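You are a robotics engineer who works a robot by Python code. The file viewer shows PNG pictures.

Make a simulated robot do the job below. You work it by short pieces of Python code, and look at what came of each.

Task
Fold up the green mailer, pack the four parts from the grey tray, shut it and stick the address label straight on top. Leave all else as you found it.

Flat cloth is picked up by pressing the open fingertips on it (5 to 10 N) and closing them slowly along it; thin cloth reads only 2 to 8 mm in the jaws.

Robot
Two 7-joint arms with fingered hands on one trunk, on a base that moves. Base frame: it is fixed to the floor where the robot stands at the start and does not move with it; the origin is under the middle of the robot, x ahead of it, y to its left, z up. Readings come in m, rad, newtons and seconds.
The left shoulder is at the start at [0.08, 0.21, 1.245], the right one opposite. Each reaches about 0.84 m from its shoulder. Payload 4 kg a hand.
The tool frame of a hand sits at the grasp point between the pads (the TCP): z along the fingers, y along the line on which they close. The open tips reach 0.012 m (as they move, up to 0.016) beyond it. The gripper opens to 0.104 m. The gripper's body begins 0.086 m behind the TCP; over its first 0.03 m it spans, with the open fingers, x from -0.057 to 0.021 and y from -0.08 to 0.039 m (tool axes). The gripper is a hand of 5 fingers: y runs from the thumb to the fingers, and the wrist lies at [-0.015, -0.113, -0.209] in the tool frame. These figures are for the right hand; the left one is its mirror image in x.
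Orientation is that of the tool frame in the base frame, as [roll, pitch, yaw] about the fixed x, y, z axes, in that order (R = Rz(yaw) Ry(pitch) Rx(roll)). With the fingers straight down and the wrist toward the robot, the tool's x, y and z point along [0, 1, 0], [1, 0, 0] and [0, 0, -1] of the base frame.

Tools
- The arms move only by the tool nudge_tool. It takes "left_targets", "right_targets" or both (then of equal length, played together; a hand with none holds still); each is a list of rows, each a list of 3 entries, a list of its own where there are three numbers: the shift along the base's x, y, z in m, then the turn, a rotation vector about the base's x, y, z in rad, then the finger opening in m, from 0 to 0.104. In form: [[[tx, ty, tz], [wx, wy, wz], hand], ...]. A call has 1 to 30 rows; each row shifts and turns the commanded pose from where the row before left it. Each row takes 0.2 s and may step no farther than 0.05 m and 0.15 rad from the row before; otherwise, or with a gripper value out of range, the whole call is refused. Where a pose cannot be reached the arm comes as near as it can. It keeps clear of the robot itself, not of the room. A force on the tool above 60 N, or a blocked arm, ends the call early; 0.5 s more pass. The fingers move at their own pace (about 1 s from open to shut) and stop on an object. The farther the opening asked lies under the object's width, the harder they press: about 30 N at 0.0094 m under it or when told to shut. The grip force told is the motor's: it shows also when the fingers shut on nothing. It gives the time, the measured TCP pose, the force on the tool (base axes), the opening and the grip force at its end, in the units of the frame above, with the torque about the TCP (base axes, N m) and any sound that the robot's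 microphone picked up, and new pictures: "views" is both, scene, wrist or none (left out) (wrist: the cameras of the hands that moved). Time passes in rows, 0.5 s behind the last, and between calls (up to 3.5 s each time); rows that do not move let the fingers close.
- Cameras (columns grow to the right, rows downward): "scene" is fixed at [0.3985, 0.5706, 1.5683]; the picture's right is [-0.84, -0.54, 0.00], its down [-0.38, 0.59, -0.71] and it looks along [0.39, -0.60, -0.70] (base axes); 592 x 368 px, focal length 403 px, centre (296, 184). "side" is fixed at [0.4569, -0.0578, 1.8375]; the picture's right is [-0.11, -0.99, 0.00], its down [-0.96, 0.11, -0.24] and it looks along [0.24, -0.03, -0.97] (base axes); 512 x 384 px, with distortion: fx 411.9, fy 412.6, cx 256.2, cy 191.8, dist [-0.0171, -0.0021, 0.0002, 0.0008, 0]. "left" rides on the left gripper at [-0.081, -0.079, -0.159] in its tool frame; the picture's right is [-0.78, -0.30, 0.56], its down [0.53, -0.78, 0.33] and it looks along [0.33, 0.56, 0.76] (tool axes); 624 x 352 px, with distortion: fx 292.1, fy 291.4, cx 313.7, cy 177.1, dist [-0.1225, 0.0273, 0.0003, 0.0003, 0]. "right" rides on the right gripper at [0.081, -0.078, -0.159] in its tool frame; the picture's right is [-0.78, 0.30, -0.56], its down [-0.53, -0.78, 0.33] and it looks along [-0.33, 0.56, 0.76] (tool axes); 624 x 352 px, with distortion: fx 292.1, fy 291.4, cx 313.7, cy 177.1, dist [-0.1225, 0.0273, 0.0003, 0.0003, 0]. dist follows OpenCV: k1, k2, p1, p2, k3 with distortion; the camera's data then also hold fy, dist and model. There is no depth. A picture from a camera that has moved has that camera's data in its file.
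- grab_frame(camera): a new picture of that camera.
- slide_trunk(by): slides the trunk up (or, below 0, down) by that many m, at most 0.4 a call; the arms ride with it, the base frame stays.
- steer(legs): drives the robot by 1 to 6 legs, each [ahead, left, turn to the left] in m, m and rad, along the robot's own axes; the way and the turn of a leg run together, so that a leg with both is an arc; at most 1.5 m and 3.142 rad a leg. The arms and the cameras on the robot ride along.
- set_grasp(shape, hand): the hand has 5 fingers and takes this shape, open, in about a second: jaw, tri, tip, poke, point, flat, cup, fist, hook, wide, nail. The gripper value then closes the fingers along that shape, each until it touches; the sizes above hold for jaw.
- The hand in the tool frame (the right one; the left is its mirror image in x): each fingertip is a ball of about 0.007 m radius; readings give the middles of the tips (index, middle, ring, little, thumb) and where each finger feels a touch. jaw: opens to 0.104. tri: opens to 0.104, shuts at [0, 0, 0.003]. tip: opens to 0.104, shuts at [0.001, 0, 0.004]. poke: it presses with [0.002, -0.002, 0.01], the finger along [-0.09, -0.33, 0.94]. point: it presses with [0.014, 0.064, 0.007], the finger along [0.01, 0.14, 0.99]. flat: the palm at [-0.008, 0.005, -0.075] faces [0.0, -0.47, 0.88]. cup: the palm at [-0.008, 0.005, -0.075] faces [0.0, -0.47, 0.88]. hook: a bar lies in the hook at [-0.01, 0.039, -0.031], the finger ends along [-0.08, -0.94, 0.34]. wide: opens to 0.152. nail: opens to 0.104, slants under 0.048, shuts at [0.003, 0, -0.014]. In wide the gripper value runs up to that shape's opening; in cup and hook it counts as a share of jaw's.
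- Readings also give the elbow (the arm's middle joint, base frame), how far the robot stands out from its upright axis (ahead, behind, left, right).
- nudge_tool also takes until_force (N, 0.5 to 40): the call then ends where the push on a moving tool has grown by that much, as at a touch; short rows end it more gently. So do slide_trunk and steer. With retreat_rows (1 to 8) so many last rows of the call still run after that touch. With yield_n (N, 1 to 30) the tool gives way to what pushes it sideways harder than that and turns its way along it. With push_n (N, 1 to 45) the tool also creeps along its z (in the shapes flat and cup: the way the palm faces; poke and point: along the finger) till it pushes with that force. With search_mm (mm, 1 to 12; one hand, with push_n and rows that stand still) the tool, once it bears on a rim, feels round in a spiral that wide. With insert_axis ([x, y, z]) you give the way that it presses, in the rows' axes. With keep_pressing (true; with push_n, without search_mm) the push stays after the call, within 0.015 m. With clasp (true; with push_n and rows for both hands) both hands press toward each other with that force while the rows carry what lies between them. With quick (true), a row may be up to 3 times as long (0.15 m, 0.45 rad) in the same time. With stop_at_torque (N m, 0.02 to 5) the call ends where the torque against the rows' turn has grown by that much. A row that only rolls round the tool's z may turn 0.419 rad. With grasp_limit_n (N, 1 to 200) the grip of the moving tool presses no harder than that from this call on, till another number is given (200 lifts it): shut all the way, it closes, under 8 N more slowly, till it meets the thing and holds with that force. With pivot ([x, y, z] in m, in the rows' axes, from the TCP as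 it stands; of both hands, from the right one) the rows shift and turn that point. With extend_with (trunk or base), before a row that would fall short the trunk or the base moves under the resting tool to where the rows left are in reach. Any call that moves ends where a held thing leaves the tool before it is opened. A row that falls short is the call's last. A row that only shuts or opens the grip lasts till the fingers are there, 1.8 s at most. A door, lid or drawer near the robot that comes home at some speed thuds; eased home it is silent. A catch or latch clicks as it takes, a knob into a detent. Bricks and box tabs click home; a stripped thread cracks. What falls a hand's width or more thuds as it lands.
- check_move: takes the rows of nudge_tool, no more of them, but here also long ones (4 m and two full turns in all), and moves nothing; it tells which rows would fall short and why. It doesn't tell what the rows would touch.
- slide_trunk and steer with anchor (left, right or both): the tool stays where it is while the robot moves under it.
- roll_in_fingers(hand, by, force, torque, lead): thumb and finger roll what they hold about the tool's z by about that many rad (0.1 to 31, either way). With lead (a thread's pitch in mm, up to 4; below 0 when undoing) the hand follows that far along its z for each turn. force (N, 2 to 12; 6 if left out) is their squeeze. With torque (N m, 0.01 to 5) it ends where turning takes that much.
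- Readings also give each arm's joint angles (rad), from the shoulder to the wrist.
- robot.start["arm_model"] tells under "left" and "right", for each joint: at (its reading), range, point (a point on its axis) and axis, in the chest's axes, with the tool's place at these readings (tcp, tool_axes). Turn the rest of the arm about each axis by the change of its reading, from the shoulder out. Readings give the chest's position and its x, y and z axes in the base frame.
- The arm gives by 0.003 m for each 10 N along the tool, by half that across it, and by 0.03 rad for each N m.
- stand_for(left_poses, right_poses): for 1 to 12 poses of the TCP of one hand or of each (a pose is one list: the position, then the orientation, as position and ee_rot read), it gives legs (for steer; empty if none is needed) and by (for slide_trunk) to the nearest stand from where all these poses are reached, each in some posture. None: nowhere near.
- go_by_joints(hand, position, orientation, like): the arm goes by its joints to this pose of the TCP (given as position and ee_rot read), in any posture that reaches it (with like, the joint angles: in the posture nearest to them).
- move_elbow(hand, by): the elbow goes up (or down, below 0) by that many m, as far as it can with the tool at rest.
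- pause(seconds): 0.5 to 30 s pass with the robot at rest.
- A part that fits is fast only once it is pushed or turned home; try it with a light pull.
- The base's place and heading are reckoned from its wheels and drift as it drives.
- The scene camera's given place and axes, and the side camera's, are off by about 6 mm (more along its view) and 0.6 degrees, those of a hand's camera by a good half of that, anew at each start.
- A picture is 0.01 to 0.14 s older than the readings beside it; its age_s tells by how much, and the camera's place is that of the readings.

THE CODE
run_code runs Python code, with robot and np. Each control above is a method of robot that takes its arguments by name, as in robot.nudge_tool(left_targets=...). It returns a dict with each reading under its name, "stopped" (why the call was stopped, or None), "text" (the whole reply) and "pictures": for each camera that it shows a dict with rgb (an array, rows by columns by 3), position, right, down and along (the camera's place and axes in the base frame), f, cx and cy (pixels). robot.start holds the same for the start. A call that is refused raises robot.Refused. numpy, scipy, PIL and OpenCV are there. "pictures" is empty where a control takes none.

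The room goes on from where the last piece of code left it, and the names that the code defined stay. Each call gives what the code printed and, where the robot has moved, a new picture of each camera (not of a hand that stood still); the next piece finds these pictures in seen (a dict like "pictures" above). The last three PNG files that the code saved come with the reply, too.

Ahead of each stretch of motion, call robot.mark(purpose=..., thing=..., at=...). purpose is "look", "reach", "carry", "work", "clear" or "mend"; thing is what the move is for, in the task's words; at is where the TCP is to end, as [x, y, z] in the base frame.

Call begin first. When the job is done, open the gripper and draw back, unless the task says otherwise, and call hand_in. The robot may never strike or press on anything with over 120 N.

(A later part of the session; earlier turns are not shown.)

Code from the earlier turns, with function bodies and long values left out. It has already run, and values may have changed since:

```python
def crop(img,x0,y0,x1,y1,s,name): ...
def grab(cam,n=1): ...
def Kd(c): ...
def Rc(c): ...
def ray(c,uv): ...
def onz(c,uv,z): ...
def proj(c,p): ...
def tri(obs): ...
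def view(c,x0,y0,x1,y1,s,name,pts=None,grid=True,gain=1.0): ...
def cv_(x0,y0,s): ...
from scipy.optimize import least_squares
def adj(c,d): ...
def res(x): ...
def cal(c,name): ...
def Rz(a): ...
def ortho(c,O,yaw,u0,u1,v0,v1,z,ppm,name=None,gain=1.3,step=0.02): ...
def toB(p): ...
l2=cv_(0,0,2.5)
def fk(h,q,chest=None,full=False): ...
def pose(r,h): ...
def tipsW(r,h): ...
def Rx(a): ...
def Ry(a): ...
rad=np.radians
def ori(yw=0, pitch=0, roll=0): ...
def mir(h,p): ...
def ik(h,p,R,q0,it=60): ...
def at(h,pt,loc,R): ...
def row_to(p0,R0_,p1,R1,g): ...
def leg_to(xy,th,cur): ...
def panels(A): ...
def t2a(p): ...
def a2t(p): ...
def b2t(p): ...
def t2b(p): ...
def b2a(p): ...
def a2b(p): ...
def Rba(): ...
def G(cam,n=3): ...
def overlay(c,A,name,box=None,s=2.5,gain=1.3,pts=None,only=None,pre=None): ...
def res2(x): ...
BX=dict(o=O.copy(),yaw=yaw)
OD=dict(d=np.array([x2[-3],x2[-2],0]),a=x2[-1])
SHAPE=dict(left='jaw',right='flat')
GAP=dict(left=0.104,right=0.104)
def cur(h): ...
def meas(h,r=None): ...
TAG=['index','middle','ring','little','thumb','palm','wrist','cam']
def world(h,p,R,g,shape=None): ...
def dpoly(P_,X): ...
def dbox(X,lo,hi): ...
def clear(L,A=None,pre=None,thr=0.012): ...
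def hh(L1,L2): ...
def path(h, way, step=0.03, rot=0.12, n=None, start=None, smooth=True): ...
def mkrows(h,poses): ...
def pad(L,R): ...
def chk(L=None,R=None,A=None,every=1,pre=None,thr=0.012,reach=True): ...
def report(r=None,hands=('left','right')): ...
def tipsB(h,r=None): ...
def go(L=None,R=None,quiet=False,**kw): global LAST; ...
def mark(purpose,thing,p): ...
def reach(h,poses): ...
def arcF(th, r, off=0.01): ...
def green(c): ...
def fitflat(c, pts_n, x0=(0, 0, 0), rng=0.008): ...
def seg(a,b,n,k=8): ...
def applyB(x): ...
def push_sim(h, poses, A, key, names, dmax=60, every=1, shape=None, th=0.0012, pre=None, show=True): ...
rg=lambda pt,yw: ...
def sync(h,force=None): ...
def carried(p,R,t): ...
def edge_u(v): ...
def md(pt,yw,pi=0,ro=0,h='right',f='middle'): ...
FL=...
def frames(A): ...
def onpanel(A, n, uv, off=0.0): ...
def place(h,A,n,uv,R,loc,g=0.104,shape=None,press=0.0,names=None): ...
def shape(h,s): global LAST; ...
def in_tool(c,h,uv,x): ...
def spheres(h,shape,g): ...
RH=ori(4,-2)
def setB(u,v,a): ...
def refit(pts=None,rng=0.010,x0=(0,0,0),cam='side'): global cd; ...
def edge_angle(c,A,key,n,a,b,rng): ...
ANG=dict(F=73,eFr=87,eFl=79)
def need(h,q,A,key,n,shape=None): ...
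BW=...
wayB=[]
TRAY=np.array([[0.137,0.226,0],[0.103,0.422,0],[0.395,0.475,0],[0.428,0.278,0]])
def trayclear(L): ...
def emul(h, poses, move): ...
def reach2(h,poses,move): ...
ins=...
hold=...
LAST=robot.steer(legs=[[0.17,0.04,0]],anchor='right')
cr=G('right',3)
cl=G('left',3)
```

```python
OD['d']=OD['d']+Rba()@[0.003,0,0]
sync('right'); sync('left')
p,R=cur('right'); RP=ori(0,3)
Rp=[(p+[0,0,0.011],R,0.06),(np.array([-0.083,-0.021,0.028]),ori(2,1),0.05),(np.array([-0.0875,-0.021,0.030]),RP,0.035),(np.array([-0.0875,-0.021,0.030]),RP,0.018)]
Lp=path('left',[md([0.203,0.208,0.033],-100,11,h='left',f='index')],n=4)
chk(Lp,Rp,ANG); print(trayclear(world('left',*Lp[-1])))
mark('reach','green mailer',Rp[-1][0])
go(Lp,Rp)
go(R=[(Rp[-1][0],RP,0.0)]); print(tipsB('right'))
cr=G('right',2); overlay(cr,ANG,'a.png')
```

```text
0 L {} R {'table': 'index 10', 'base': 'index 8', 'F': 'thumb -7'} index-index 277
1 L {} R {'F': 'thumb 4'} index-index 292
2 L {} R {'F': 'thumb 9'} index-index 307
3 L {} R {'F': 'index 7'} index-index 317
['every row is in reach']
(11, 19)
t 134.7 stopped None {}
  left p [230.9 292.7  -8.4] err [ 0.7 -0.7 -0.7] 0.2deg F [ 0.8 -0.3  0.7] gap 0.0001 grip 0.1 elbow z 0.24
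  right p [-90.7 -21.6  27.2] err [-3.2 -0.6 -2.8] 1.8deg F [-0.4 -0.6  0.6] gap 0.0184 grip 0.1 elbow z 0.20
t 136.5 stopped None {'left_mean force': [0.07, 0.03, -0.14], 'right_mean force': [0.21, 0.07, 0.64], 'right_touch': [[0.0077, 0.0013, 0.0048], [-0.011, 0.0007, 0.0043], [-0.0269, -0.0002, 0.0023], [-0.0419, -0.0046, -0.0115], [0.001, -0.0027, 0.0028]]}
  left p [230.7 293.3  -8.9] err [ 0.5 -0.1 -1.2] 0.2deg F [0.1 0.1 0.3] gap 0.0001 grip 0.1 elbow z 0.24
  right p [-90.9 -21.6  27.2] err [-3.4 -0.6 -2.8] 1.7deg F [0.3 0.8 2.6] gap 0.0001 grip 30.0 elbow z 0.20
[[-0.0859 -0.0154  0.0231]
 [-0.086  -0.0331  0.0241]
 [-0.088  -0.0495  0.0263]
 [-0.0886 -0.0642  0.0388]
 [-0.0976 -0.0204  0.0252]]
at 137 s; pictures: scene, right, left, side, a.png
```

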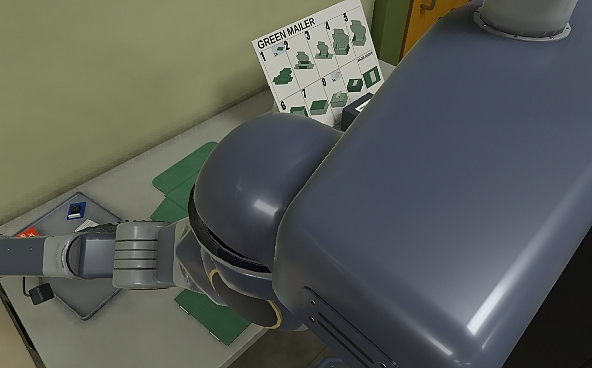

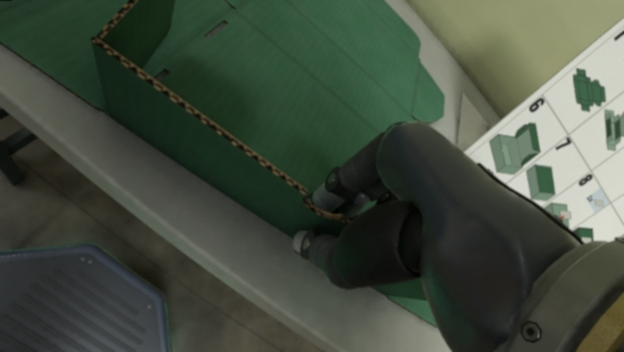

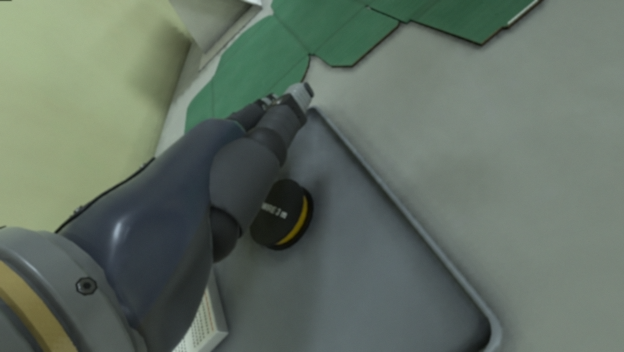

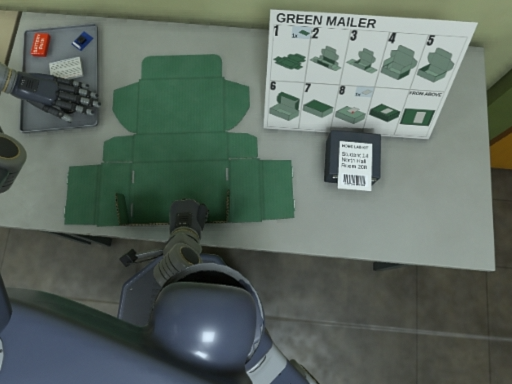

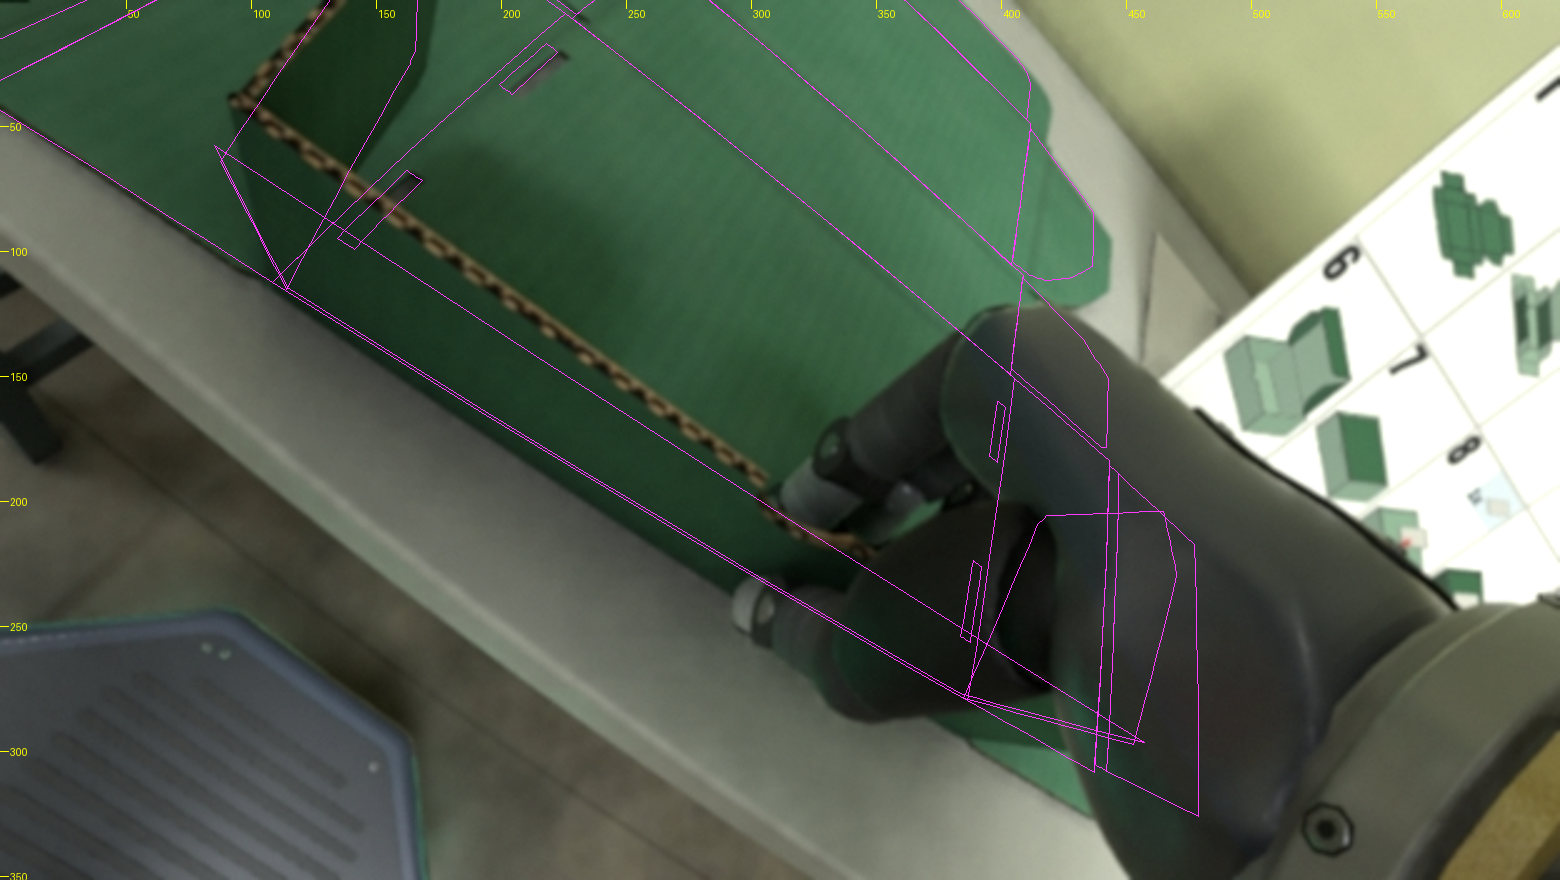

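```python
refit(x0=(-0.008,0,-0.05)); sync('right',force=[0,0,0]); sync('left')
p0,R0p=cur('right'); print(p0,tipsB('left'))
def tilt(t,lift=0.055,roll=11): return (p0+[0,0,lift*t],Rx(rad(roll*t))@R0p,0.0)
Rp=[tilt(t) for t in(0.1,0.28,0.48,0.68,0.86,1.0)]
mark('carry','green mailer',Rp[-1][0])
go(R=Rp)
def pre_tilt(P_,roll=11,lift=0.055,pit=0): return (P_-p0)@(Rx(rad(roll))@Ry(rad(pit))).T+p0+[0,0,lift]
cl=G('left',3); overlay(cl,ANG,'a.png',pre=lambda P_:pre_tilt(P_,pit=5))
cr=G('right',3); overlay(cr,ANG,'b.png',pre=lambda P_:pre_tilt(P_,pit=5))
```

```text
shift [-8.1 -3.6 -2.7] (80, 0.4677199406486227) box [-17.1  -9.8  -1. ] 6.8
[-0.0819 -0.022   0.0272] [[0.2013 0.2194 0.0329]
 [0.2234 0.2052 0.0325]
 [0.2457 0.2124 0.0332]
 [0.2712 0.2352 0.039 ]
 [0.178  0.2668 0.048 ]]
t 138.0 stopped None {'right_touch': [[0.0071, 0.0015, 0.005], [-0.0095, -0.0003, 0.0036], [-0.0263, -0.0043, 0.0005], None, [0.0004, -0.0026, 0.0019]]}
  left p [224.3 307.5  -8.8] err [-0.1 -0.4  0.1] 0.1deg F [ 0.3  0.6 -0.8] gap 0.0001 grip 0.0 elbow z 0.24
  right p [-81.4 -22.6  80. ] err [ 0.5 -0.7 -2.2] 0.4deg F [-1.   0.4 -0.1] gap 0.0001 grip 30.3 elbow z 0.22
at 138 s; pictures: scene, right, side, a.png, b.png
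```

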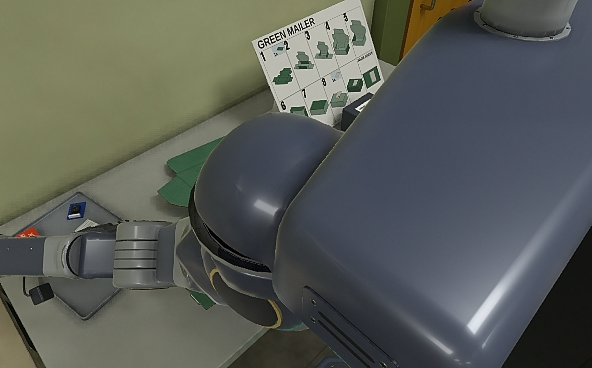

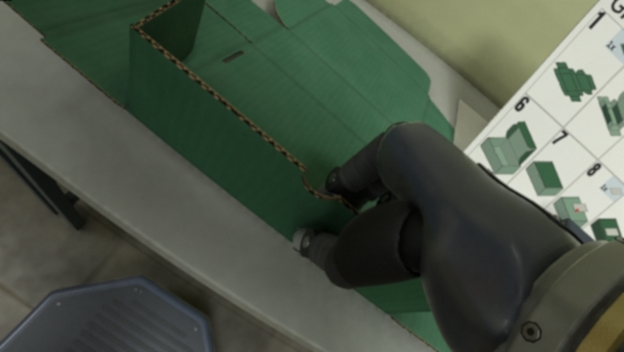

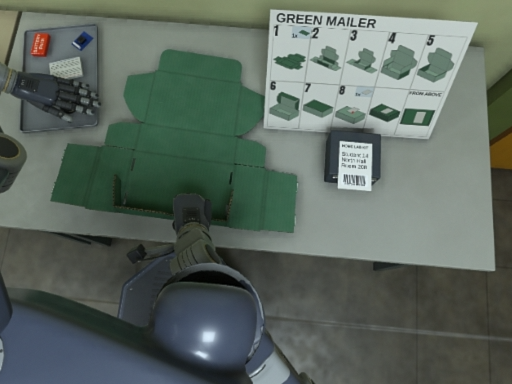

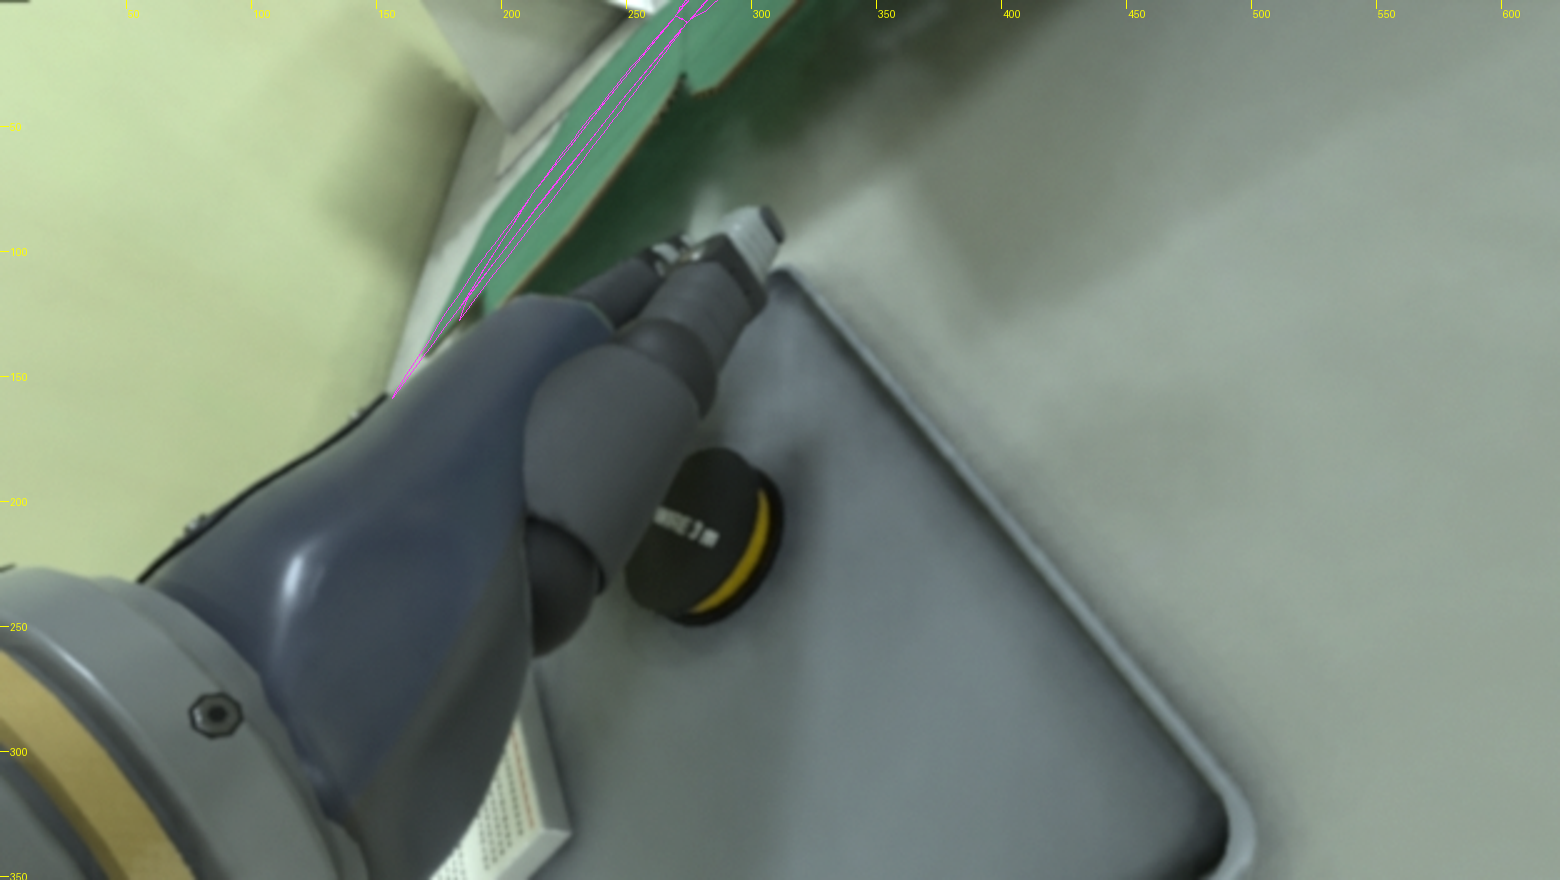

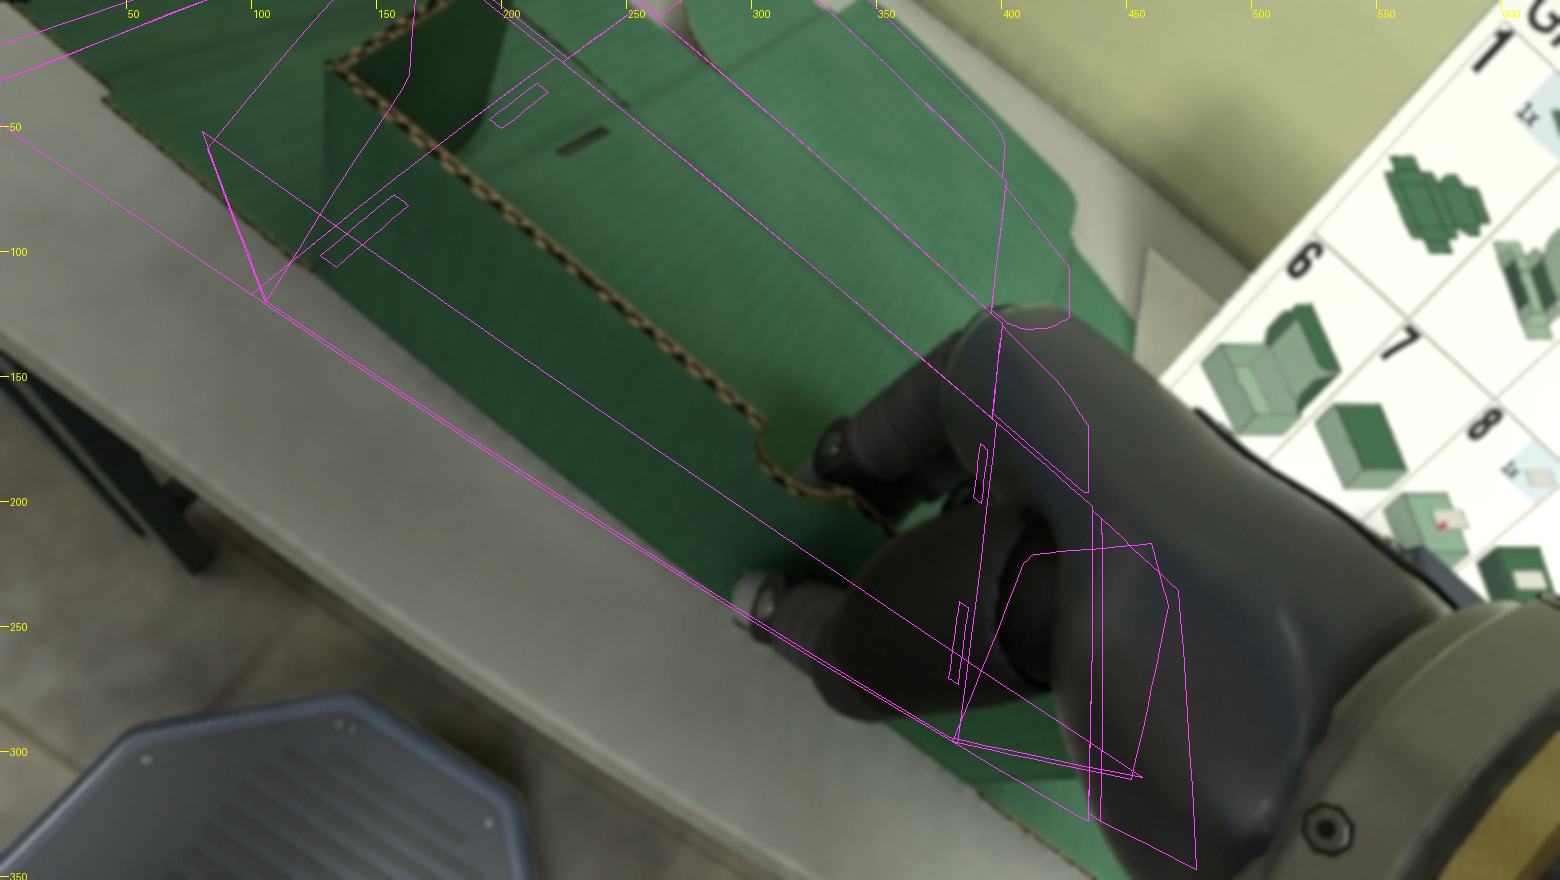

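```python
cd=G('side',4); cs=G('scene',3)
view(cd,40,40,310,250,5,'a.png',gain=1.4); view(cs,140,130,230,220,10,'b.png',gain=1.3)
```

```text
at 138 s; pictures: a.png, b.png
```

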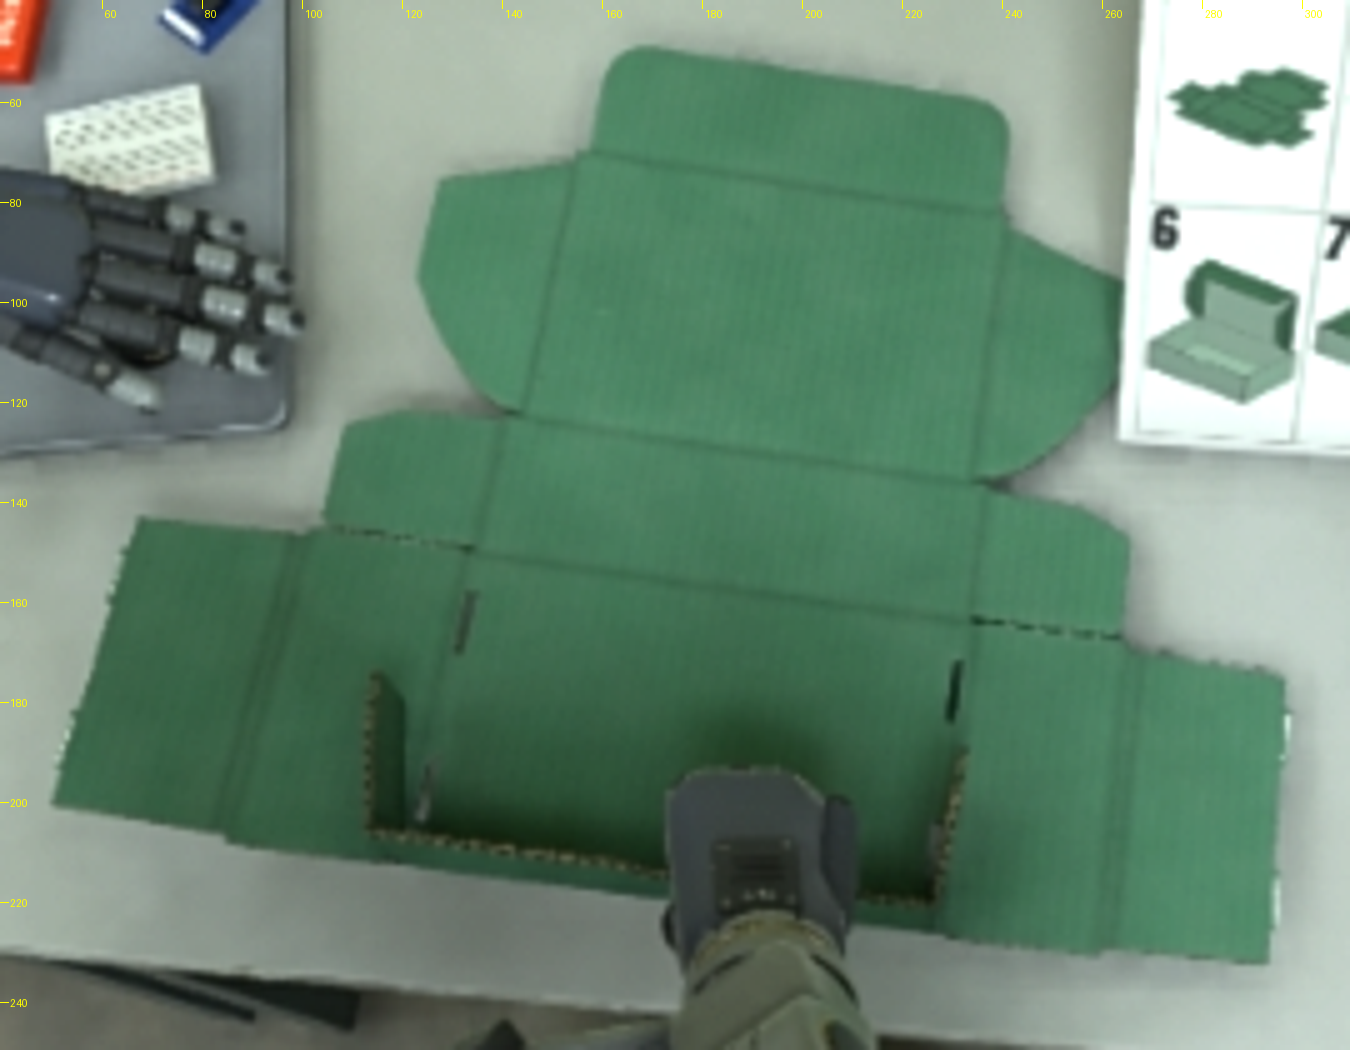

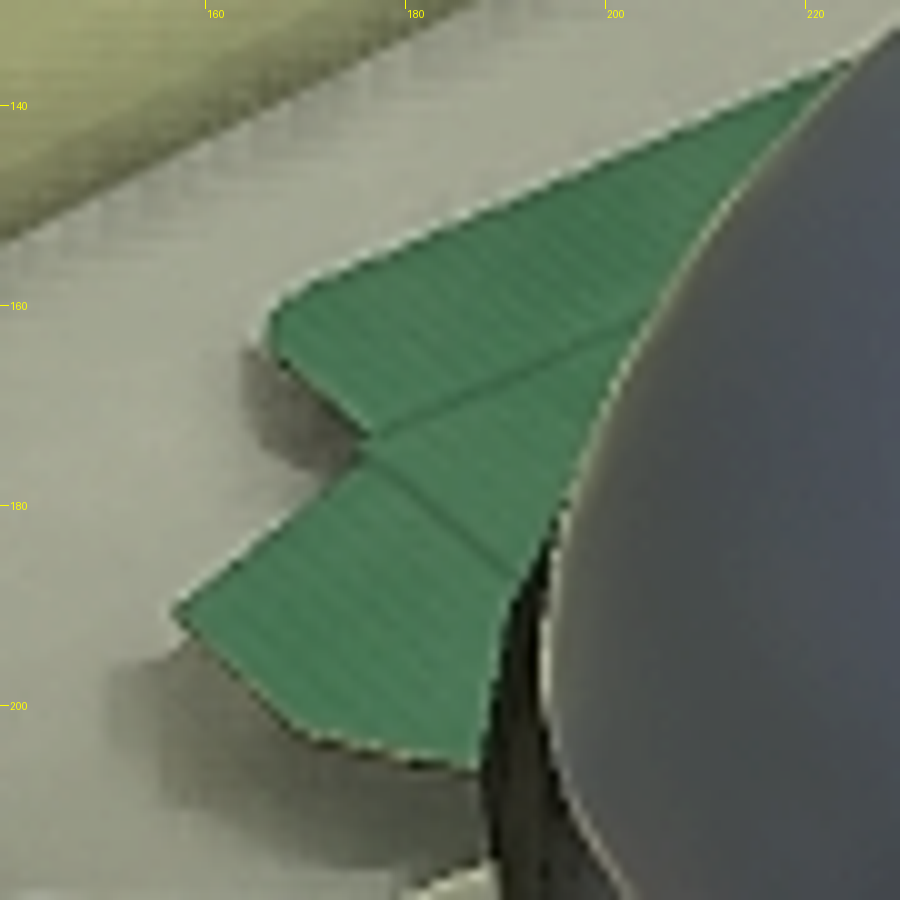

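```python
def fitpose(obs,free,A0,x0=(0,0,0,0,0,0),prior=None):
    def mk(x):
        A=dict(A0); A.update(zip(free,x[6:])); R=Rz(rad(x[5]))@Ry(rad(x[4]))@Rx(rad(x[3])); return A,(lambda P_:P_@R.T+np.array(x[:3])/1000)
    def rs(x):
        A,pre=mk(x); r=[]
        for c,n,uv,px in obs: r+=list(proj(c,b2t(pre(onpanel(A,n,np.array(uv)/1000,-0.002))))[0]-px)
        r+=[(x[6+i]-A0.get(k,0))/25 for i,k in enumerate(free)]
        if prior is not None: r+=list((x[:6]-np.array(x0))/np.array(prior))
        return np.array(r)
    s=least_squares(rs,np.r_[x0,[A0.get(k,0) for k in free]],loss='soft_l1'); A,pre=mk(s.x)
    print('pose',np.round(s.x[:6],1),{k:round(A[k],1) for k in free},'rms',round(float(np.sqrt(np.mean(s.fun**2))),2)); return A,pre,s.x
a=cv_(40,40,5); b=cv_(140,130,10)
obs=[(cd,n,uv,a(*px)) for n,uv,px in[('Il',(73,278),(140,517)),('Il',(-73,278),(52,804)),('Ir',(73,-278),(1286,678)),('Ir',(-73,-278),(1269,963)),('base',(81,123),(472,549)),('base',(81,-123),(972,620)),('L',(308,111),(577,153)),('L',(308,-111),(1004,212)),('L',(155,115),(520,415)),('L',(155,-116),(985,484)),('Dl',(279,178),(440,179)),('Dl',(220,178),(418,277)),('eBl',(136,195),(343,428)),('eBr',(136,-195),(1131,542)),('F',(-154,120),(368,832)),('F',(-154,-120),(938,902))]]
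obs+=[(cs,'Dl',(279,178),b(170,611)),(cs,'Dl',(220,178),b(300,735)),(cs,'L',(308,111),b(357,445)),(cl,'L',(156,115),l2(683,72))]
obs+=[(cr,'F',(-154,120),l2(333,65)),(cr,'base',(42,117),l2(583,142)),(cr,'base',(81,123),l2(625,105)),(cr,'Sl',(-79,198),l2(104,100))]
At,pre,xx=fitpose(obs,['F','B','L','Sl','Sr','Dl'],dict(ANG,F=85),x0=(0,0,45,11,7,-6))
for n,uv in[('L',(204,111)),('L',(204,94)),('L',(250,94)),('Dl',(220,178)),('Dl',(279,178)),('Dl',(180,150)),('eBl',(148,172)),('Dr',(220,-178)),('Dr',(279,-178))]:
    q=pre(onpanel(At,n,np.array(uv)/1000)); print(n,uv,np.round(q*1000),'table',np.round(toB(b2t(q))*1000))
overlay(cl,At,'a.png',pre=pre)
```

```text
pose [-2.2 -8.9 50.1  6.7  8.1 -7. ] {'F': np.float64(81.7), 'B': np.float64(-0.6), 'L': np.float64(5.6), 'Sl': np.float64(-0.5), 'Sr': np.float64(-0.8), 'Dl': np.float64(1.2)} rms 0.44
L (204, 111) [213.  76.  35.] table [186.  91.  34.]
L (204, 94) [211.  59.  33.] table [185.  74.  32.]
L (250, 94) [257.  53.  31.] table [231.  73.  30.]
Dl (220, 178) [238. 139.  43.] table [203. 157.  42.]
Dl (279, 178) [297. 132.  40.] table [262. 156.  39.]
Dl (180, 150) [195. 117.  42.] table [163. 130.  41.]
eBl (148, 172) [166. 143.  46.] table [131. 152.  45.]
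Dr (220, -178) [ 190. -211.    1.] table [ 196. -196.   -0.]
Dr (279, -178) [ 248. -218.   -2.] table [ 255. -197.   -3.]
at 138 s; pictures: a.png
```

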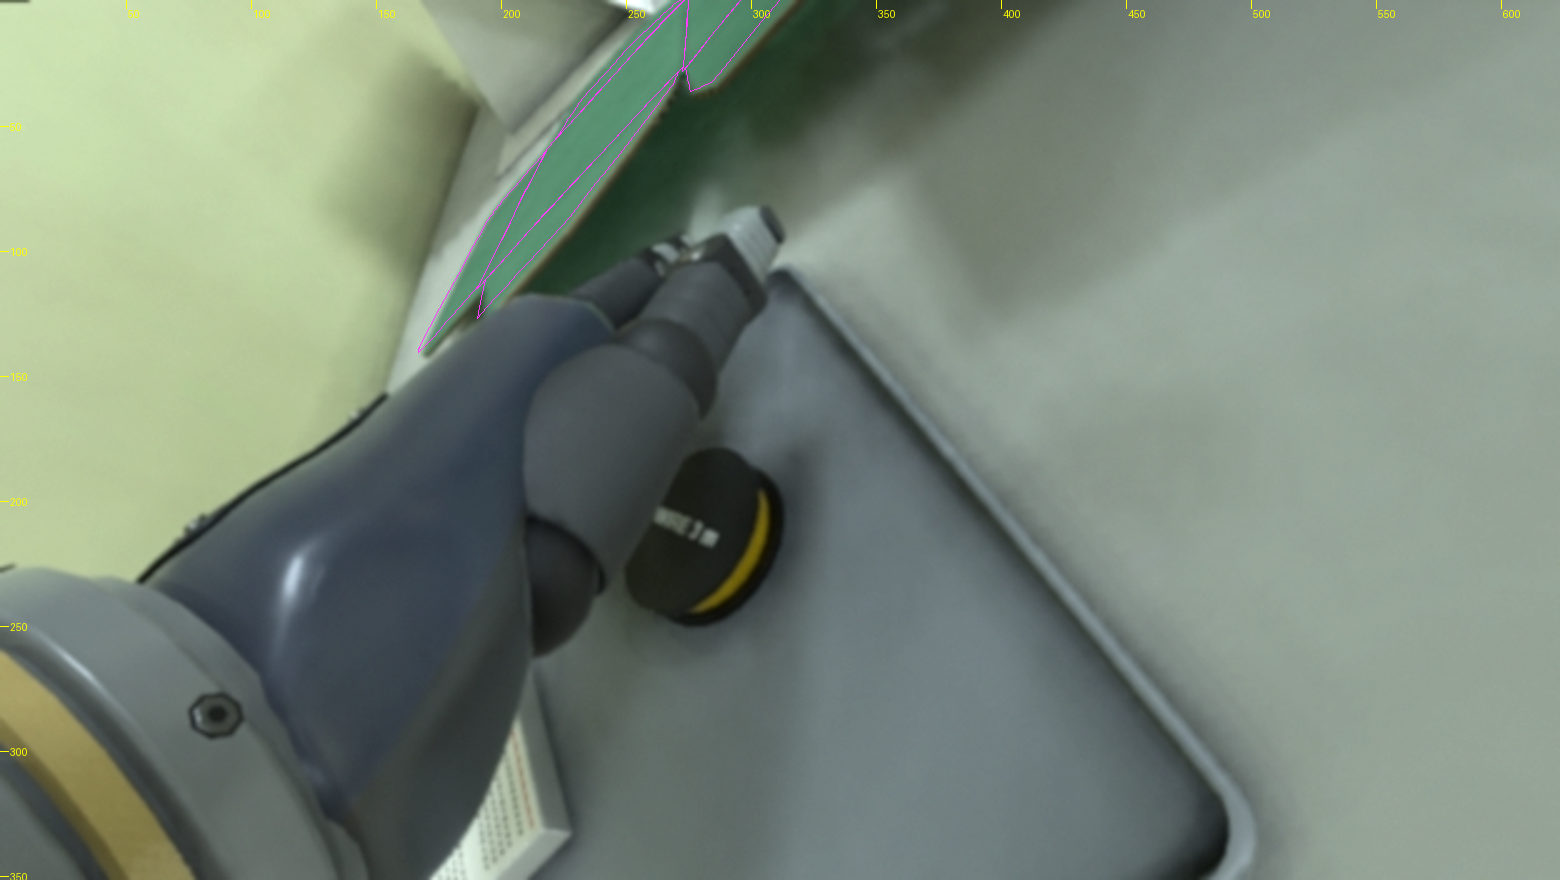

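```python
p,R=cur('right')
Rp=[(p+[0,0.002*t,0.008*t],Rz(rad(7*t))@Rx(rad(5*t))@R,0.0) for t in(0.2,0.5,0.8,1.0)]
Lp=path('left',[md([0.203,0.203,0.028],-100,12,h='left',f='index')],n=4); print(trayclear(world('left',*Lp[-1])))
mark('carry','green mailer',Rp[-1][0])
go(Lp,Rp)
cd=G('side',4); cs=G('scene',3); cl=G('left',2)
view(cd,40,40,310,250,5,'a.png',gain=1.4); view(cs,130,130,230,230,10,'b.png',gain=1.3); view(cl,120,0,400,200,5,'c.png',gain=1.3)
```

```text
(10, 18)
t 139.4 stopped None {'right_touch': [[0.0074, 0.0027, 0.0051], [-0.0093, -0.0014, 0.003], [-0.0259, -0.0051, -0.0015], None, [0.0005, -0.0025, 0.0018]]}
  left p [230.1 286.3 -12.5] err [ 0.  -1.4  1.7] 0.1deg F [ 0.2 -1.2  0.2] gap 0.0001 grip 0.0 elbow z 0.25
  right p [-80.2 -21.8  89.8] err [ 1.7 -1.9 -0.4] 0.7deg F [ 0.4  0.2 -0.7] gap 0.0001 grip 29.5 elbow z 0.23
at 139 s; pictures: scene, right, left, side, a.png, b.png, c.png
```

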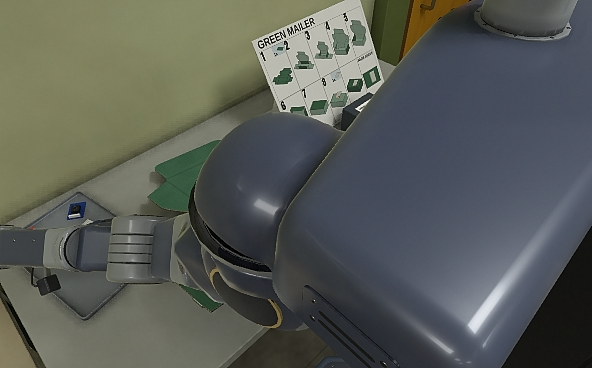

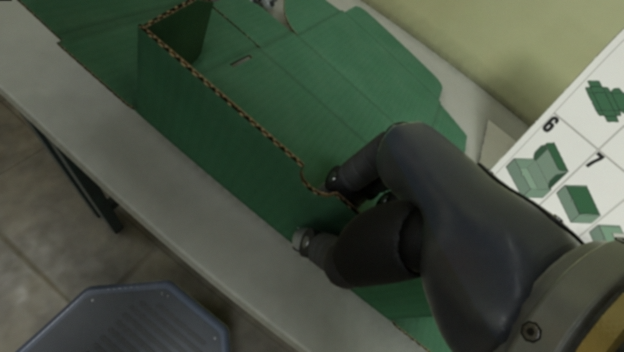

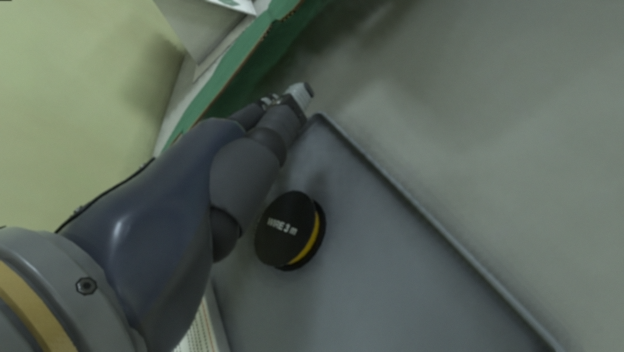

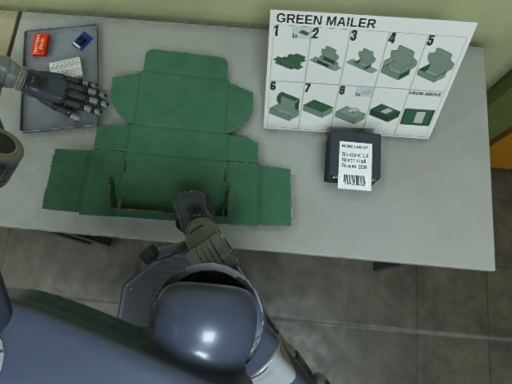

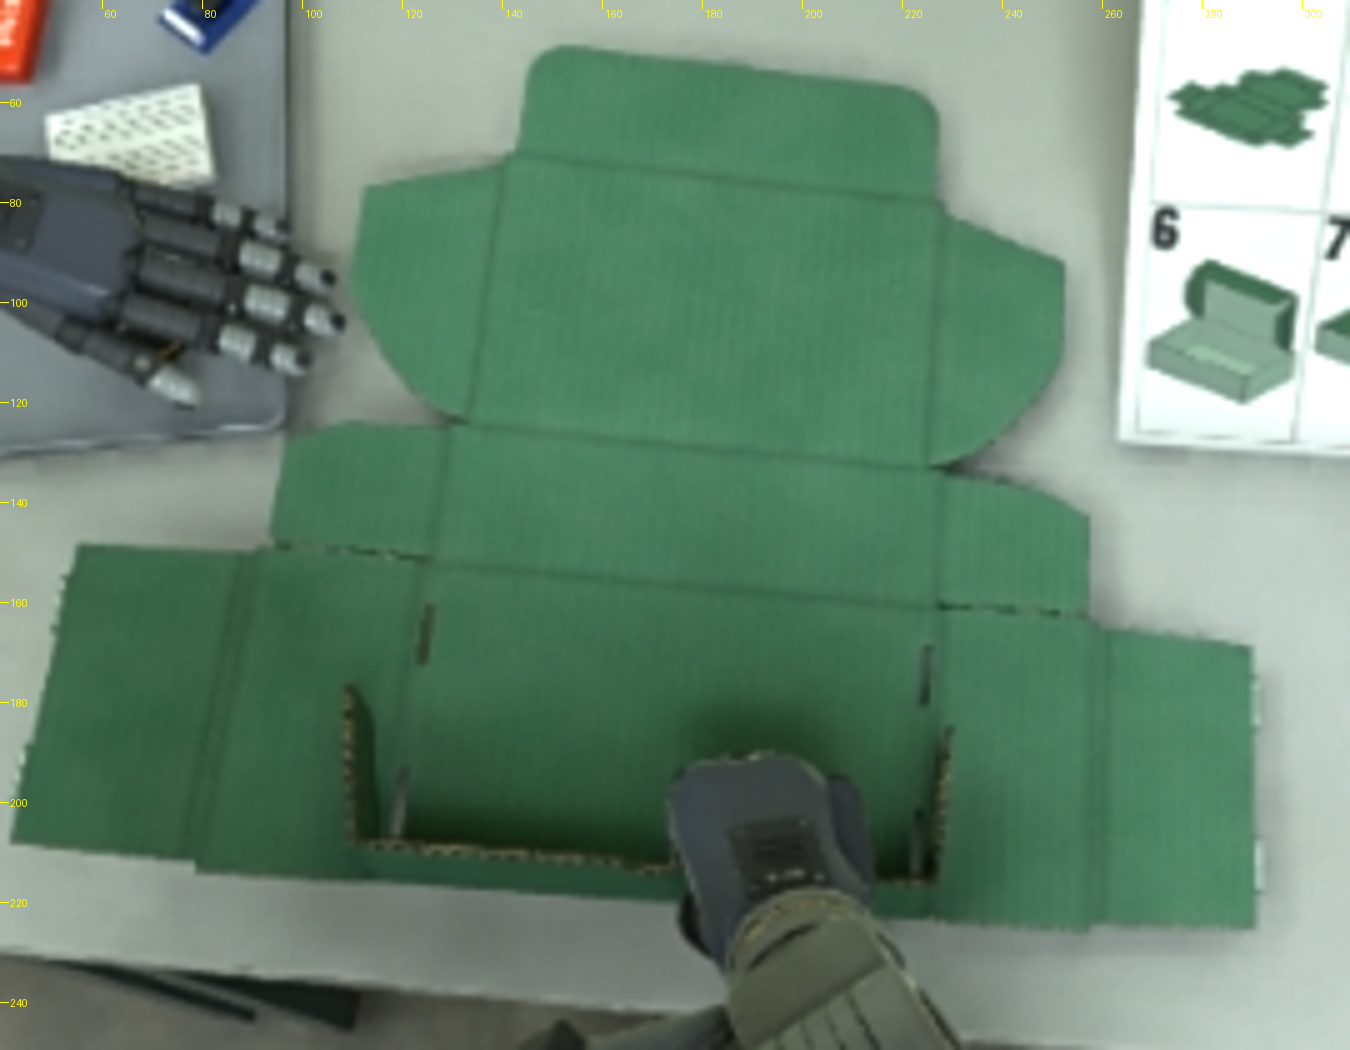

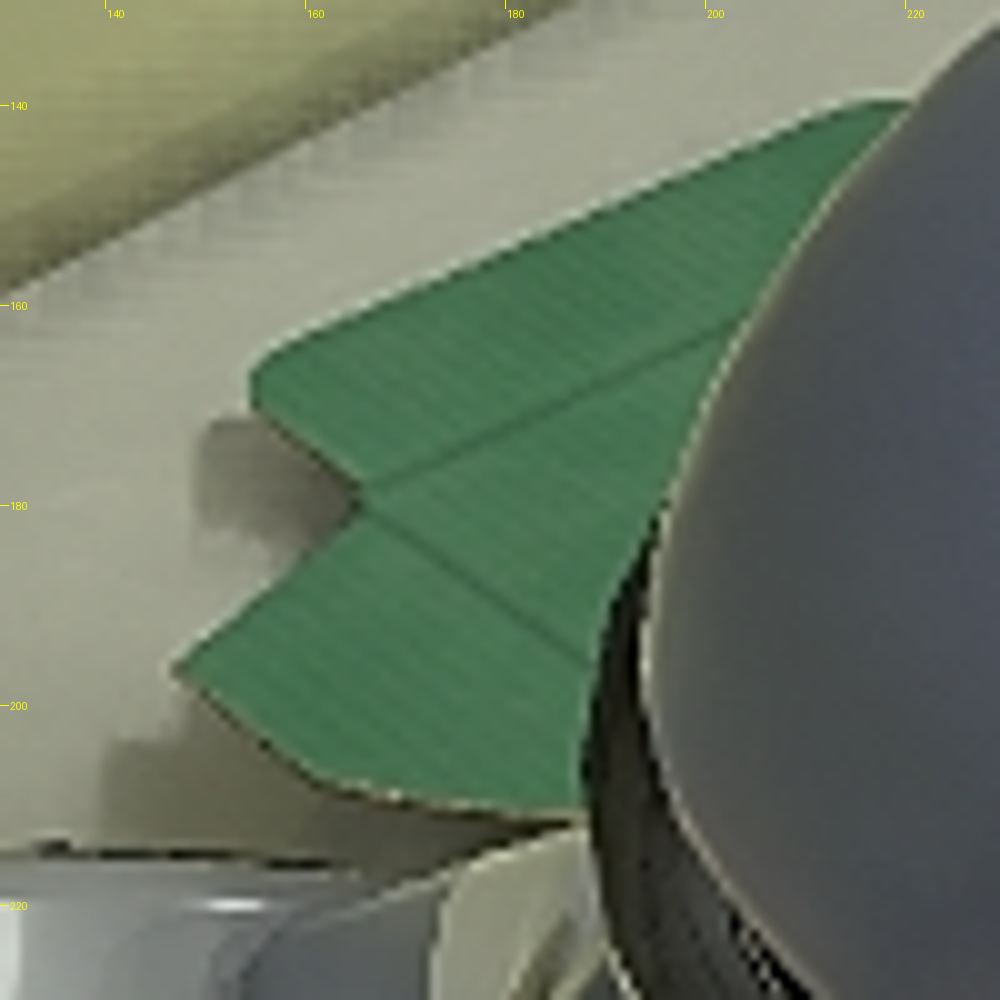

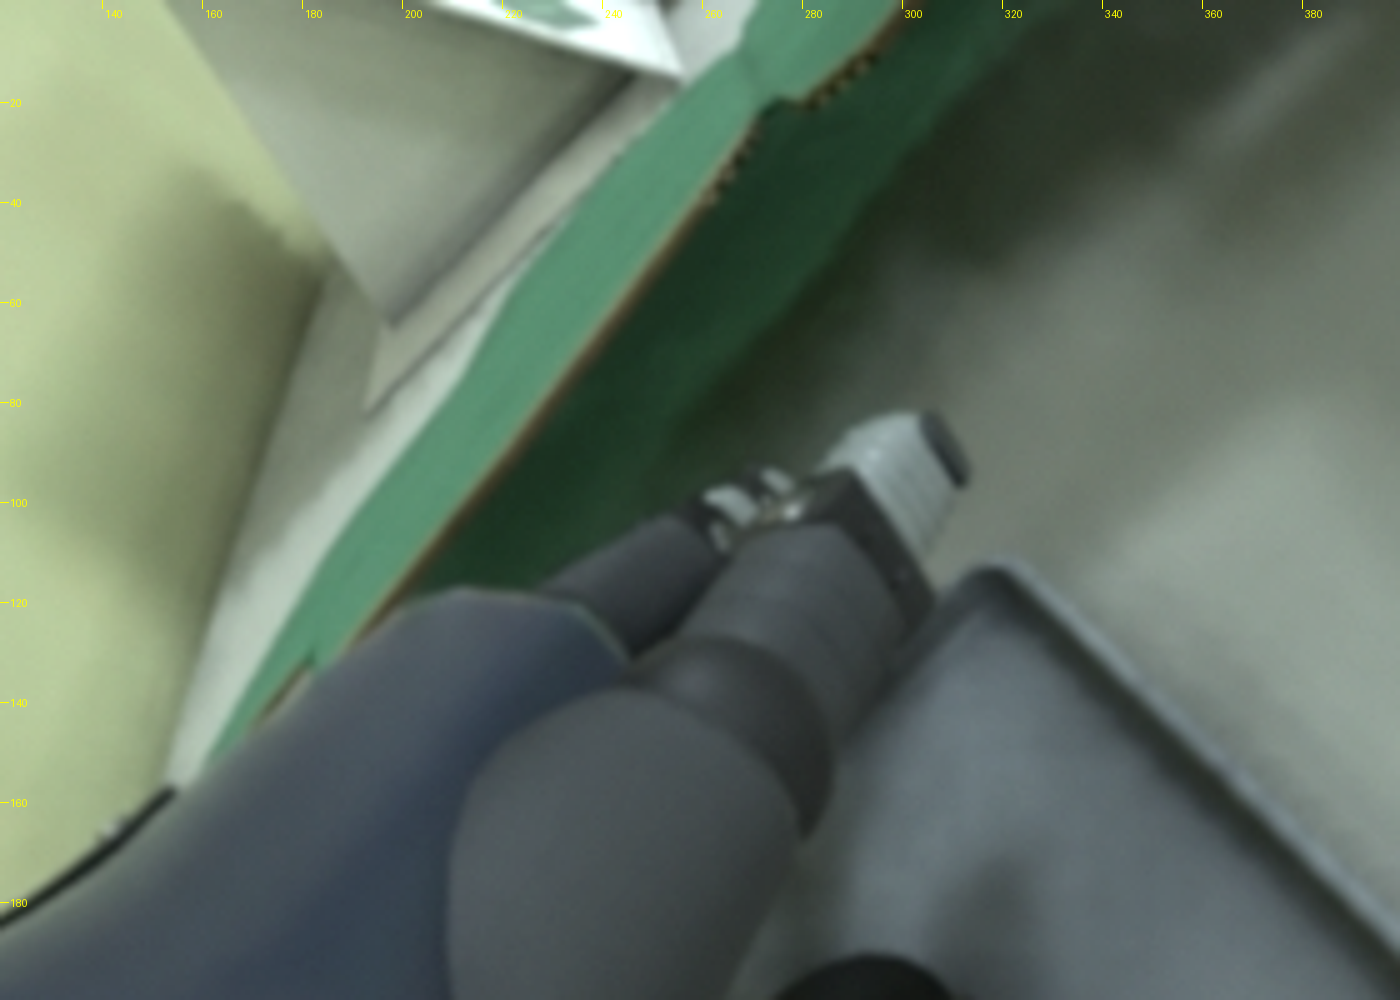

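```python
import inspect
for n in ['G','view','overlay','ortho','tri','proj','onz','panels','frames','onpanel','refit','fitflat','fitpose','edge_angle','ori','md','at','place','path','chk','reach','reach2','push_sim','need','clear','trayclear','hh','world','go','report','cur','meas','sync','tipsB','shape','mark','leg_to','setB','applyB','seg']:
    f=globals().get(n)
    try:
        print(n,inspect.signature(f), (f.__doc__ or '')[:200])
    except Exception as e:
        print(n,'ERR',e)
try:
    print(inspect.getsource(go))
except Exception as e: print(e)
print(BX,OD,ANG,FL,SHAPE,GAP,BW)
print(cur('left'),cur('right'))
```

```text
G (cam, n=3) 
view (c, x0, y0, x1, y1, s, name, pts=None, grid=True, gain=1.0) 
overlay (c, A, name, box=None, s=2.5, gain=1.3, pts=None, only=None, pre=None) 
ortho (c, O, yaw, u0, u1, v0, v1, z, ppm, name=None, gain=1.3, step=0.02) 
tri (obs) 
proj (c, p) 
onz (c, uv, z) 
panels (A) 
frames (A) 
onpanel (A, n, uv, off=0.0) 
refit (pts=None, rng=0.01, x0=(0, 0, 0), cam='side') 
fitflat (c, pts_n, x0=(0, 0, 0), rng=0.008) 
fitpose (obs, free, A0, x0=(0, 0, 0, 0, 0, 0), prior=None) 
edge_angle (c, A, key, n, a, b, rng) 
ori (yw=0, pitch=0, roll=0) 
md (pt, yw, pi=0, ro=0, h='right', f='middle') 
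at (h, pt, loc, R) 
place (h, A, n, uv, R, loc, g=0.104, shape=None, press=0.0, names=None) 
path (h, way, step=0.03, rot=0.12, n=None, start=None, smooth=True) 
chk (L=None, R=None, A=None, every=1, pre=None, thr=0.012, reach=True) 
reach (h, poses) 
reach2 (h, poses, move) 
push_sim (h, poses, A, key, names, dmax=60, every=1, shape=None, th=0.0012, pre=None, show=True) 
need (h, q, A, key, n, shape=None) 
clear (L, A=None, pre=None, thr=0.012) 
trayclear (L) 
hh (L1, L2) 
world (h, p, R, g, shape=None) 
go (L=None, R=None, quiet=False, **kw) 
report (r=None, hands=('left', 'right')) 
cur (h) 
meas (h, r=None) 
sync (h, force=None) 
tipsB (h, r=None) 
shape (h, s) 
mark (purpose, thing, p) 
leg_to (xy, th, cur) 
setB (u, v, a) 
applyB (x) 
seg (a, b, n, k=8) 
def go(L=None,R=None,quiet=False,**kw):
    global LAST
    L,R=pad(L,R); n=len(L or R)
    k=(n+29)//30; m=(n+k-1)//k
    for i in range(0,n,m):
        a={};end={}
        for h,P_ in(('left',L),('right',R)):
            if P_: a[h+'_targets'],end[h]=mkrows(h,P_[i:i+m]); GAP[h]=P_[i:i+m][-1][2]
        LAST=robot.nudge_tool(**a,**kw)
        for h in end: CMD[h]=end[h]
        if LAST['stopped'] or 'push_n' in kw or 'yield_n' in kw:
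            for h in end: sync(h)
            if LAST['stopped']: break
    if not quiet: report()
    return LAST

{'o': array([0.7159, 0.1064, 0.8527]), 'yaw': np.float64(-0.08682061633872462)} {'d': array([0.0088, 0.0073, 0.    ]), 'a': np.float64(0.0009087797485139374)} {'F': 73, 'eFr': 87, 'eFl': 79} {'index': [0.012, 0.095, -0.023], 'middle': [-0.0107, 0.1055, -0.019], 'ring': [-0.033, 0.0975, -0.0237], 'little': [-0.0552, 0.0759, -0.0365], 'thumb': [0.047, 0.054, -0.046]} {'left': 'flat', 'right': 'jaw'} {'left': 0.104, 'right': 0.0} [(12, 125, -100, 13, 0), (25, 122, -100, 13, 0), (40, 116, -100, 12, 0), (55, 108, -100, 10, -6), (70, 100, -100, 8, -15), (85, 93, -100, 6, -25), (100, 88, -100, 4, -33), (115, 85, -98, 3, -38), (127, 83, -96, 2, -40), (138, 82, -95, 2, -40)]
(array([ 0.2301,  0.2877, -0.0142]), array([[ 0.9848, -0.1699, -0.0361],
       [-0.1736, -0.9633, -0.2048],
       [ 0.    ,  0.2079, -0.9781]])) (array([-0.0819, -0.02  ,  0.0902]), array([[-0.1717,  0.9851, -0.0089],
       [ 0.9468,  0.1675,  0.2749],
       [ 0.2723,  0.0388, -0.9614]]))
at 139 s; pictures: none, as the robot has not moved
```

```python
from PIL import Image
cs=G('side'); view(cs,0,0,512,384,2.5,'s.png',grid=False)
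cl=G('left'); view(cl,0,0,624,352,2,'l.png',grid=False)
cr=G('right'); view(cr,0,0,624,352,2,'r.png',grid=False)
```

```text
at 139 s; pictures: s.png, l.png, r.png
```

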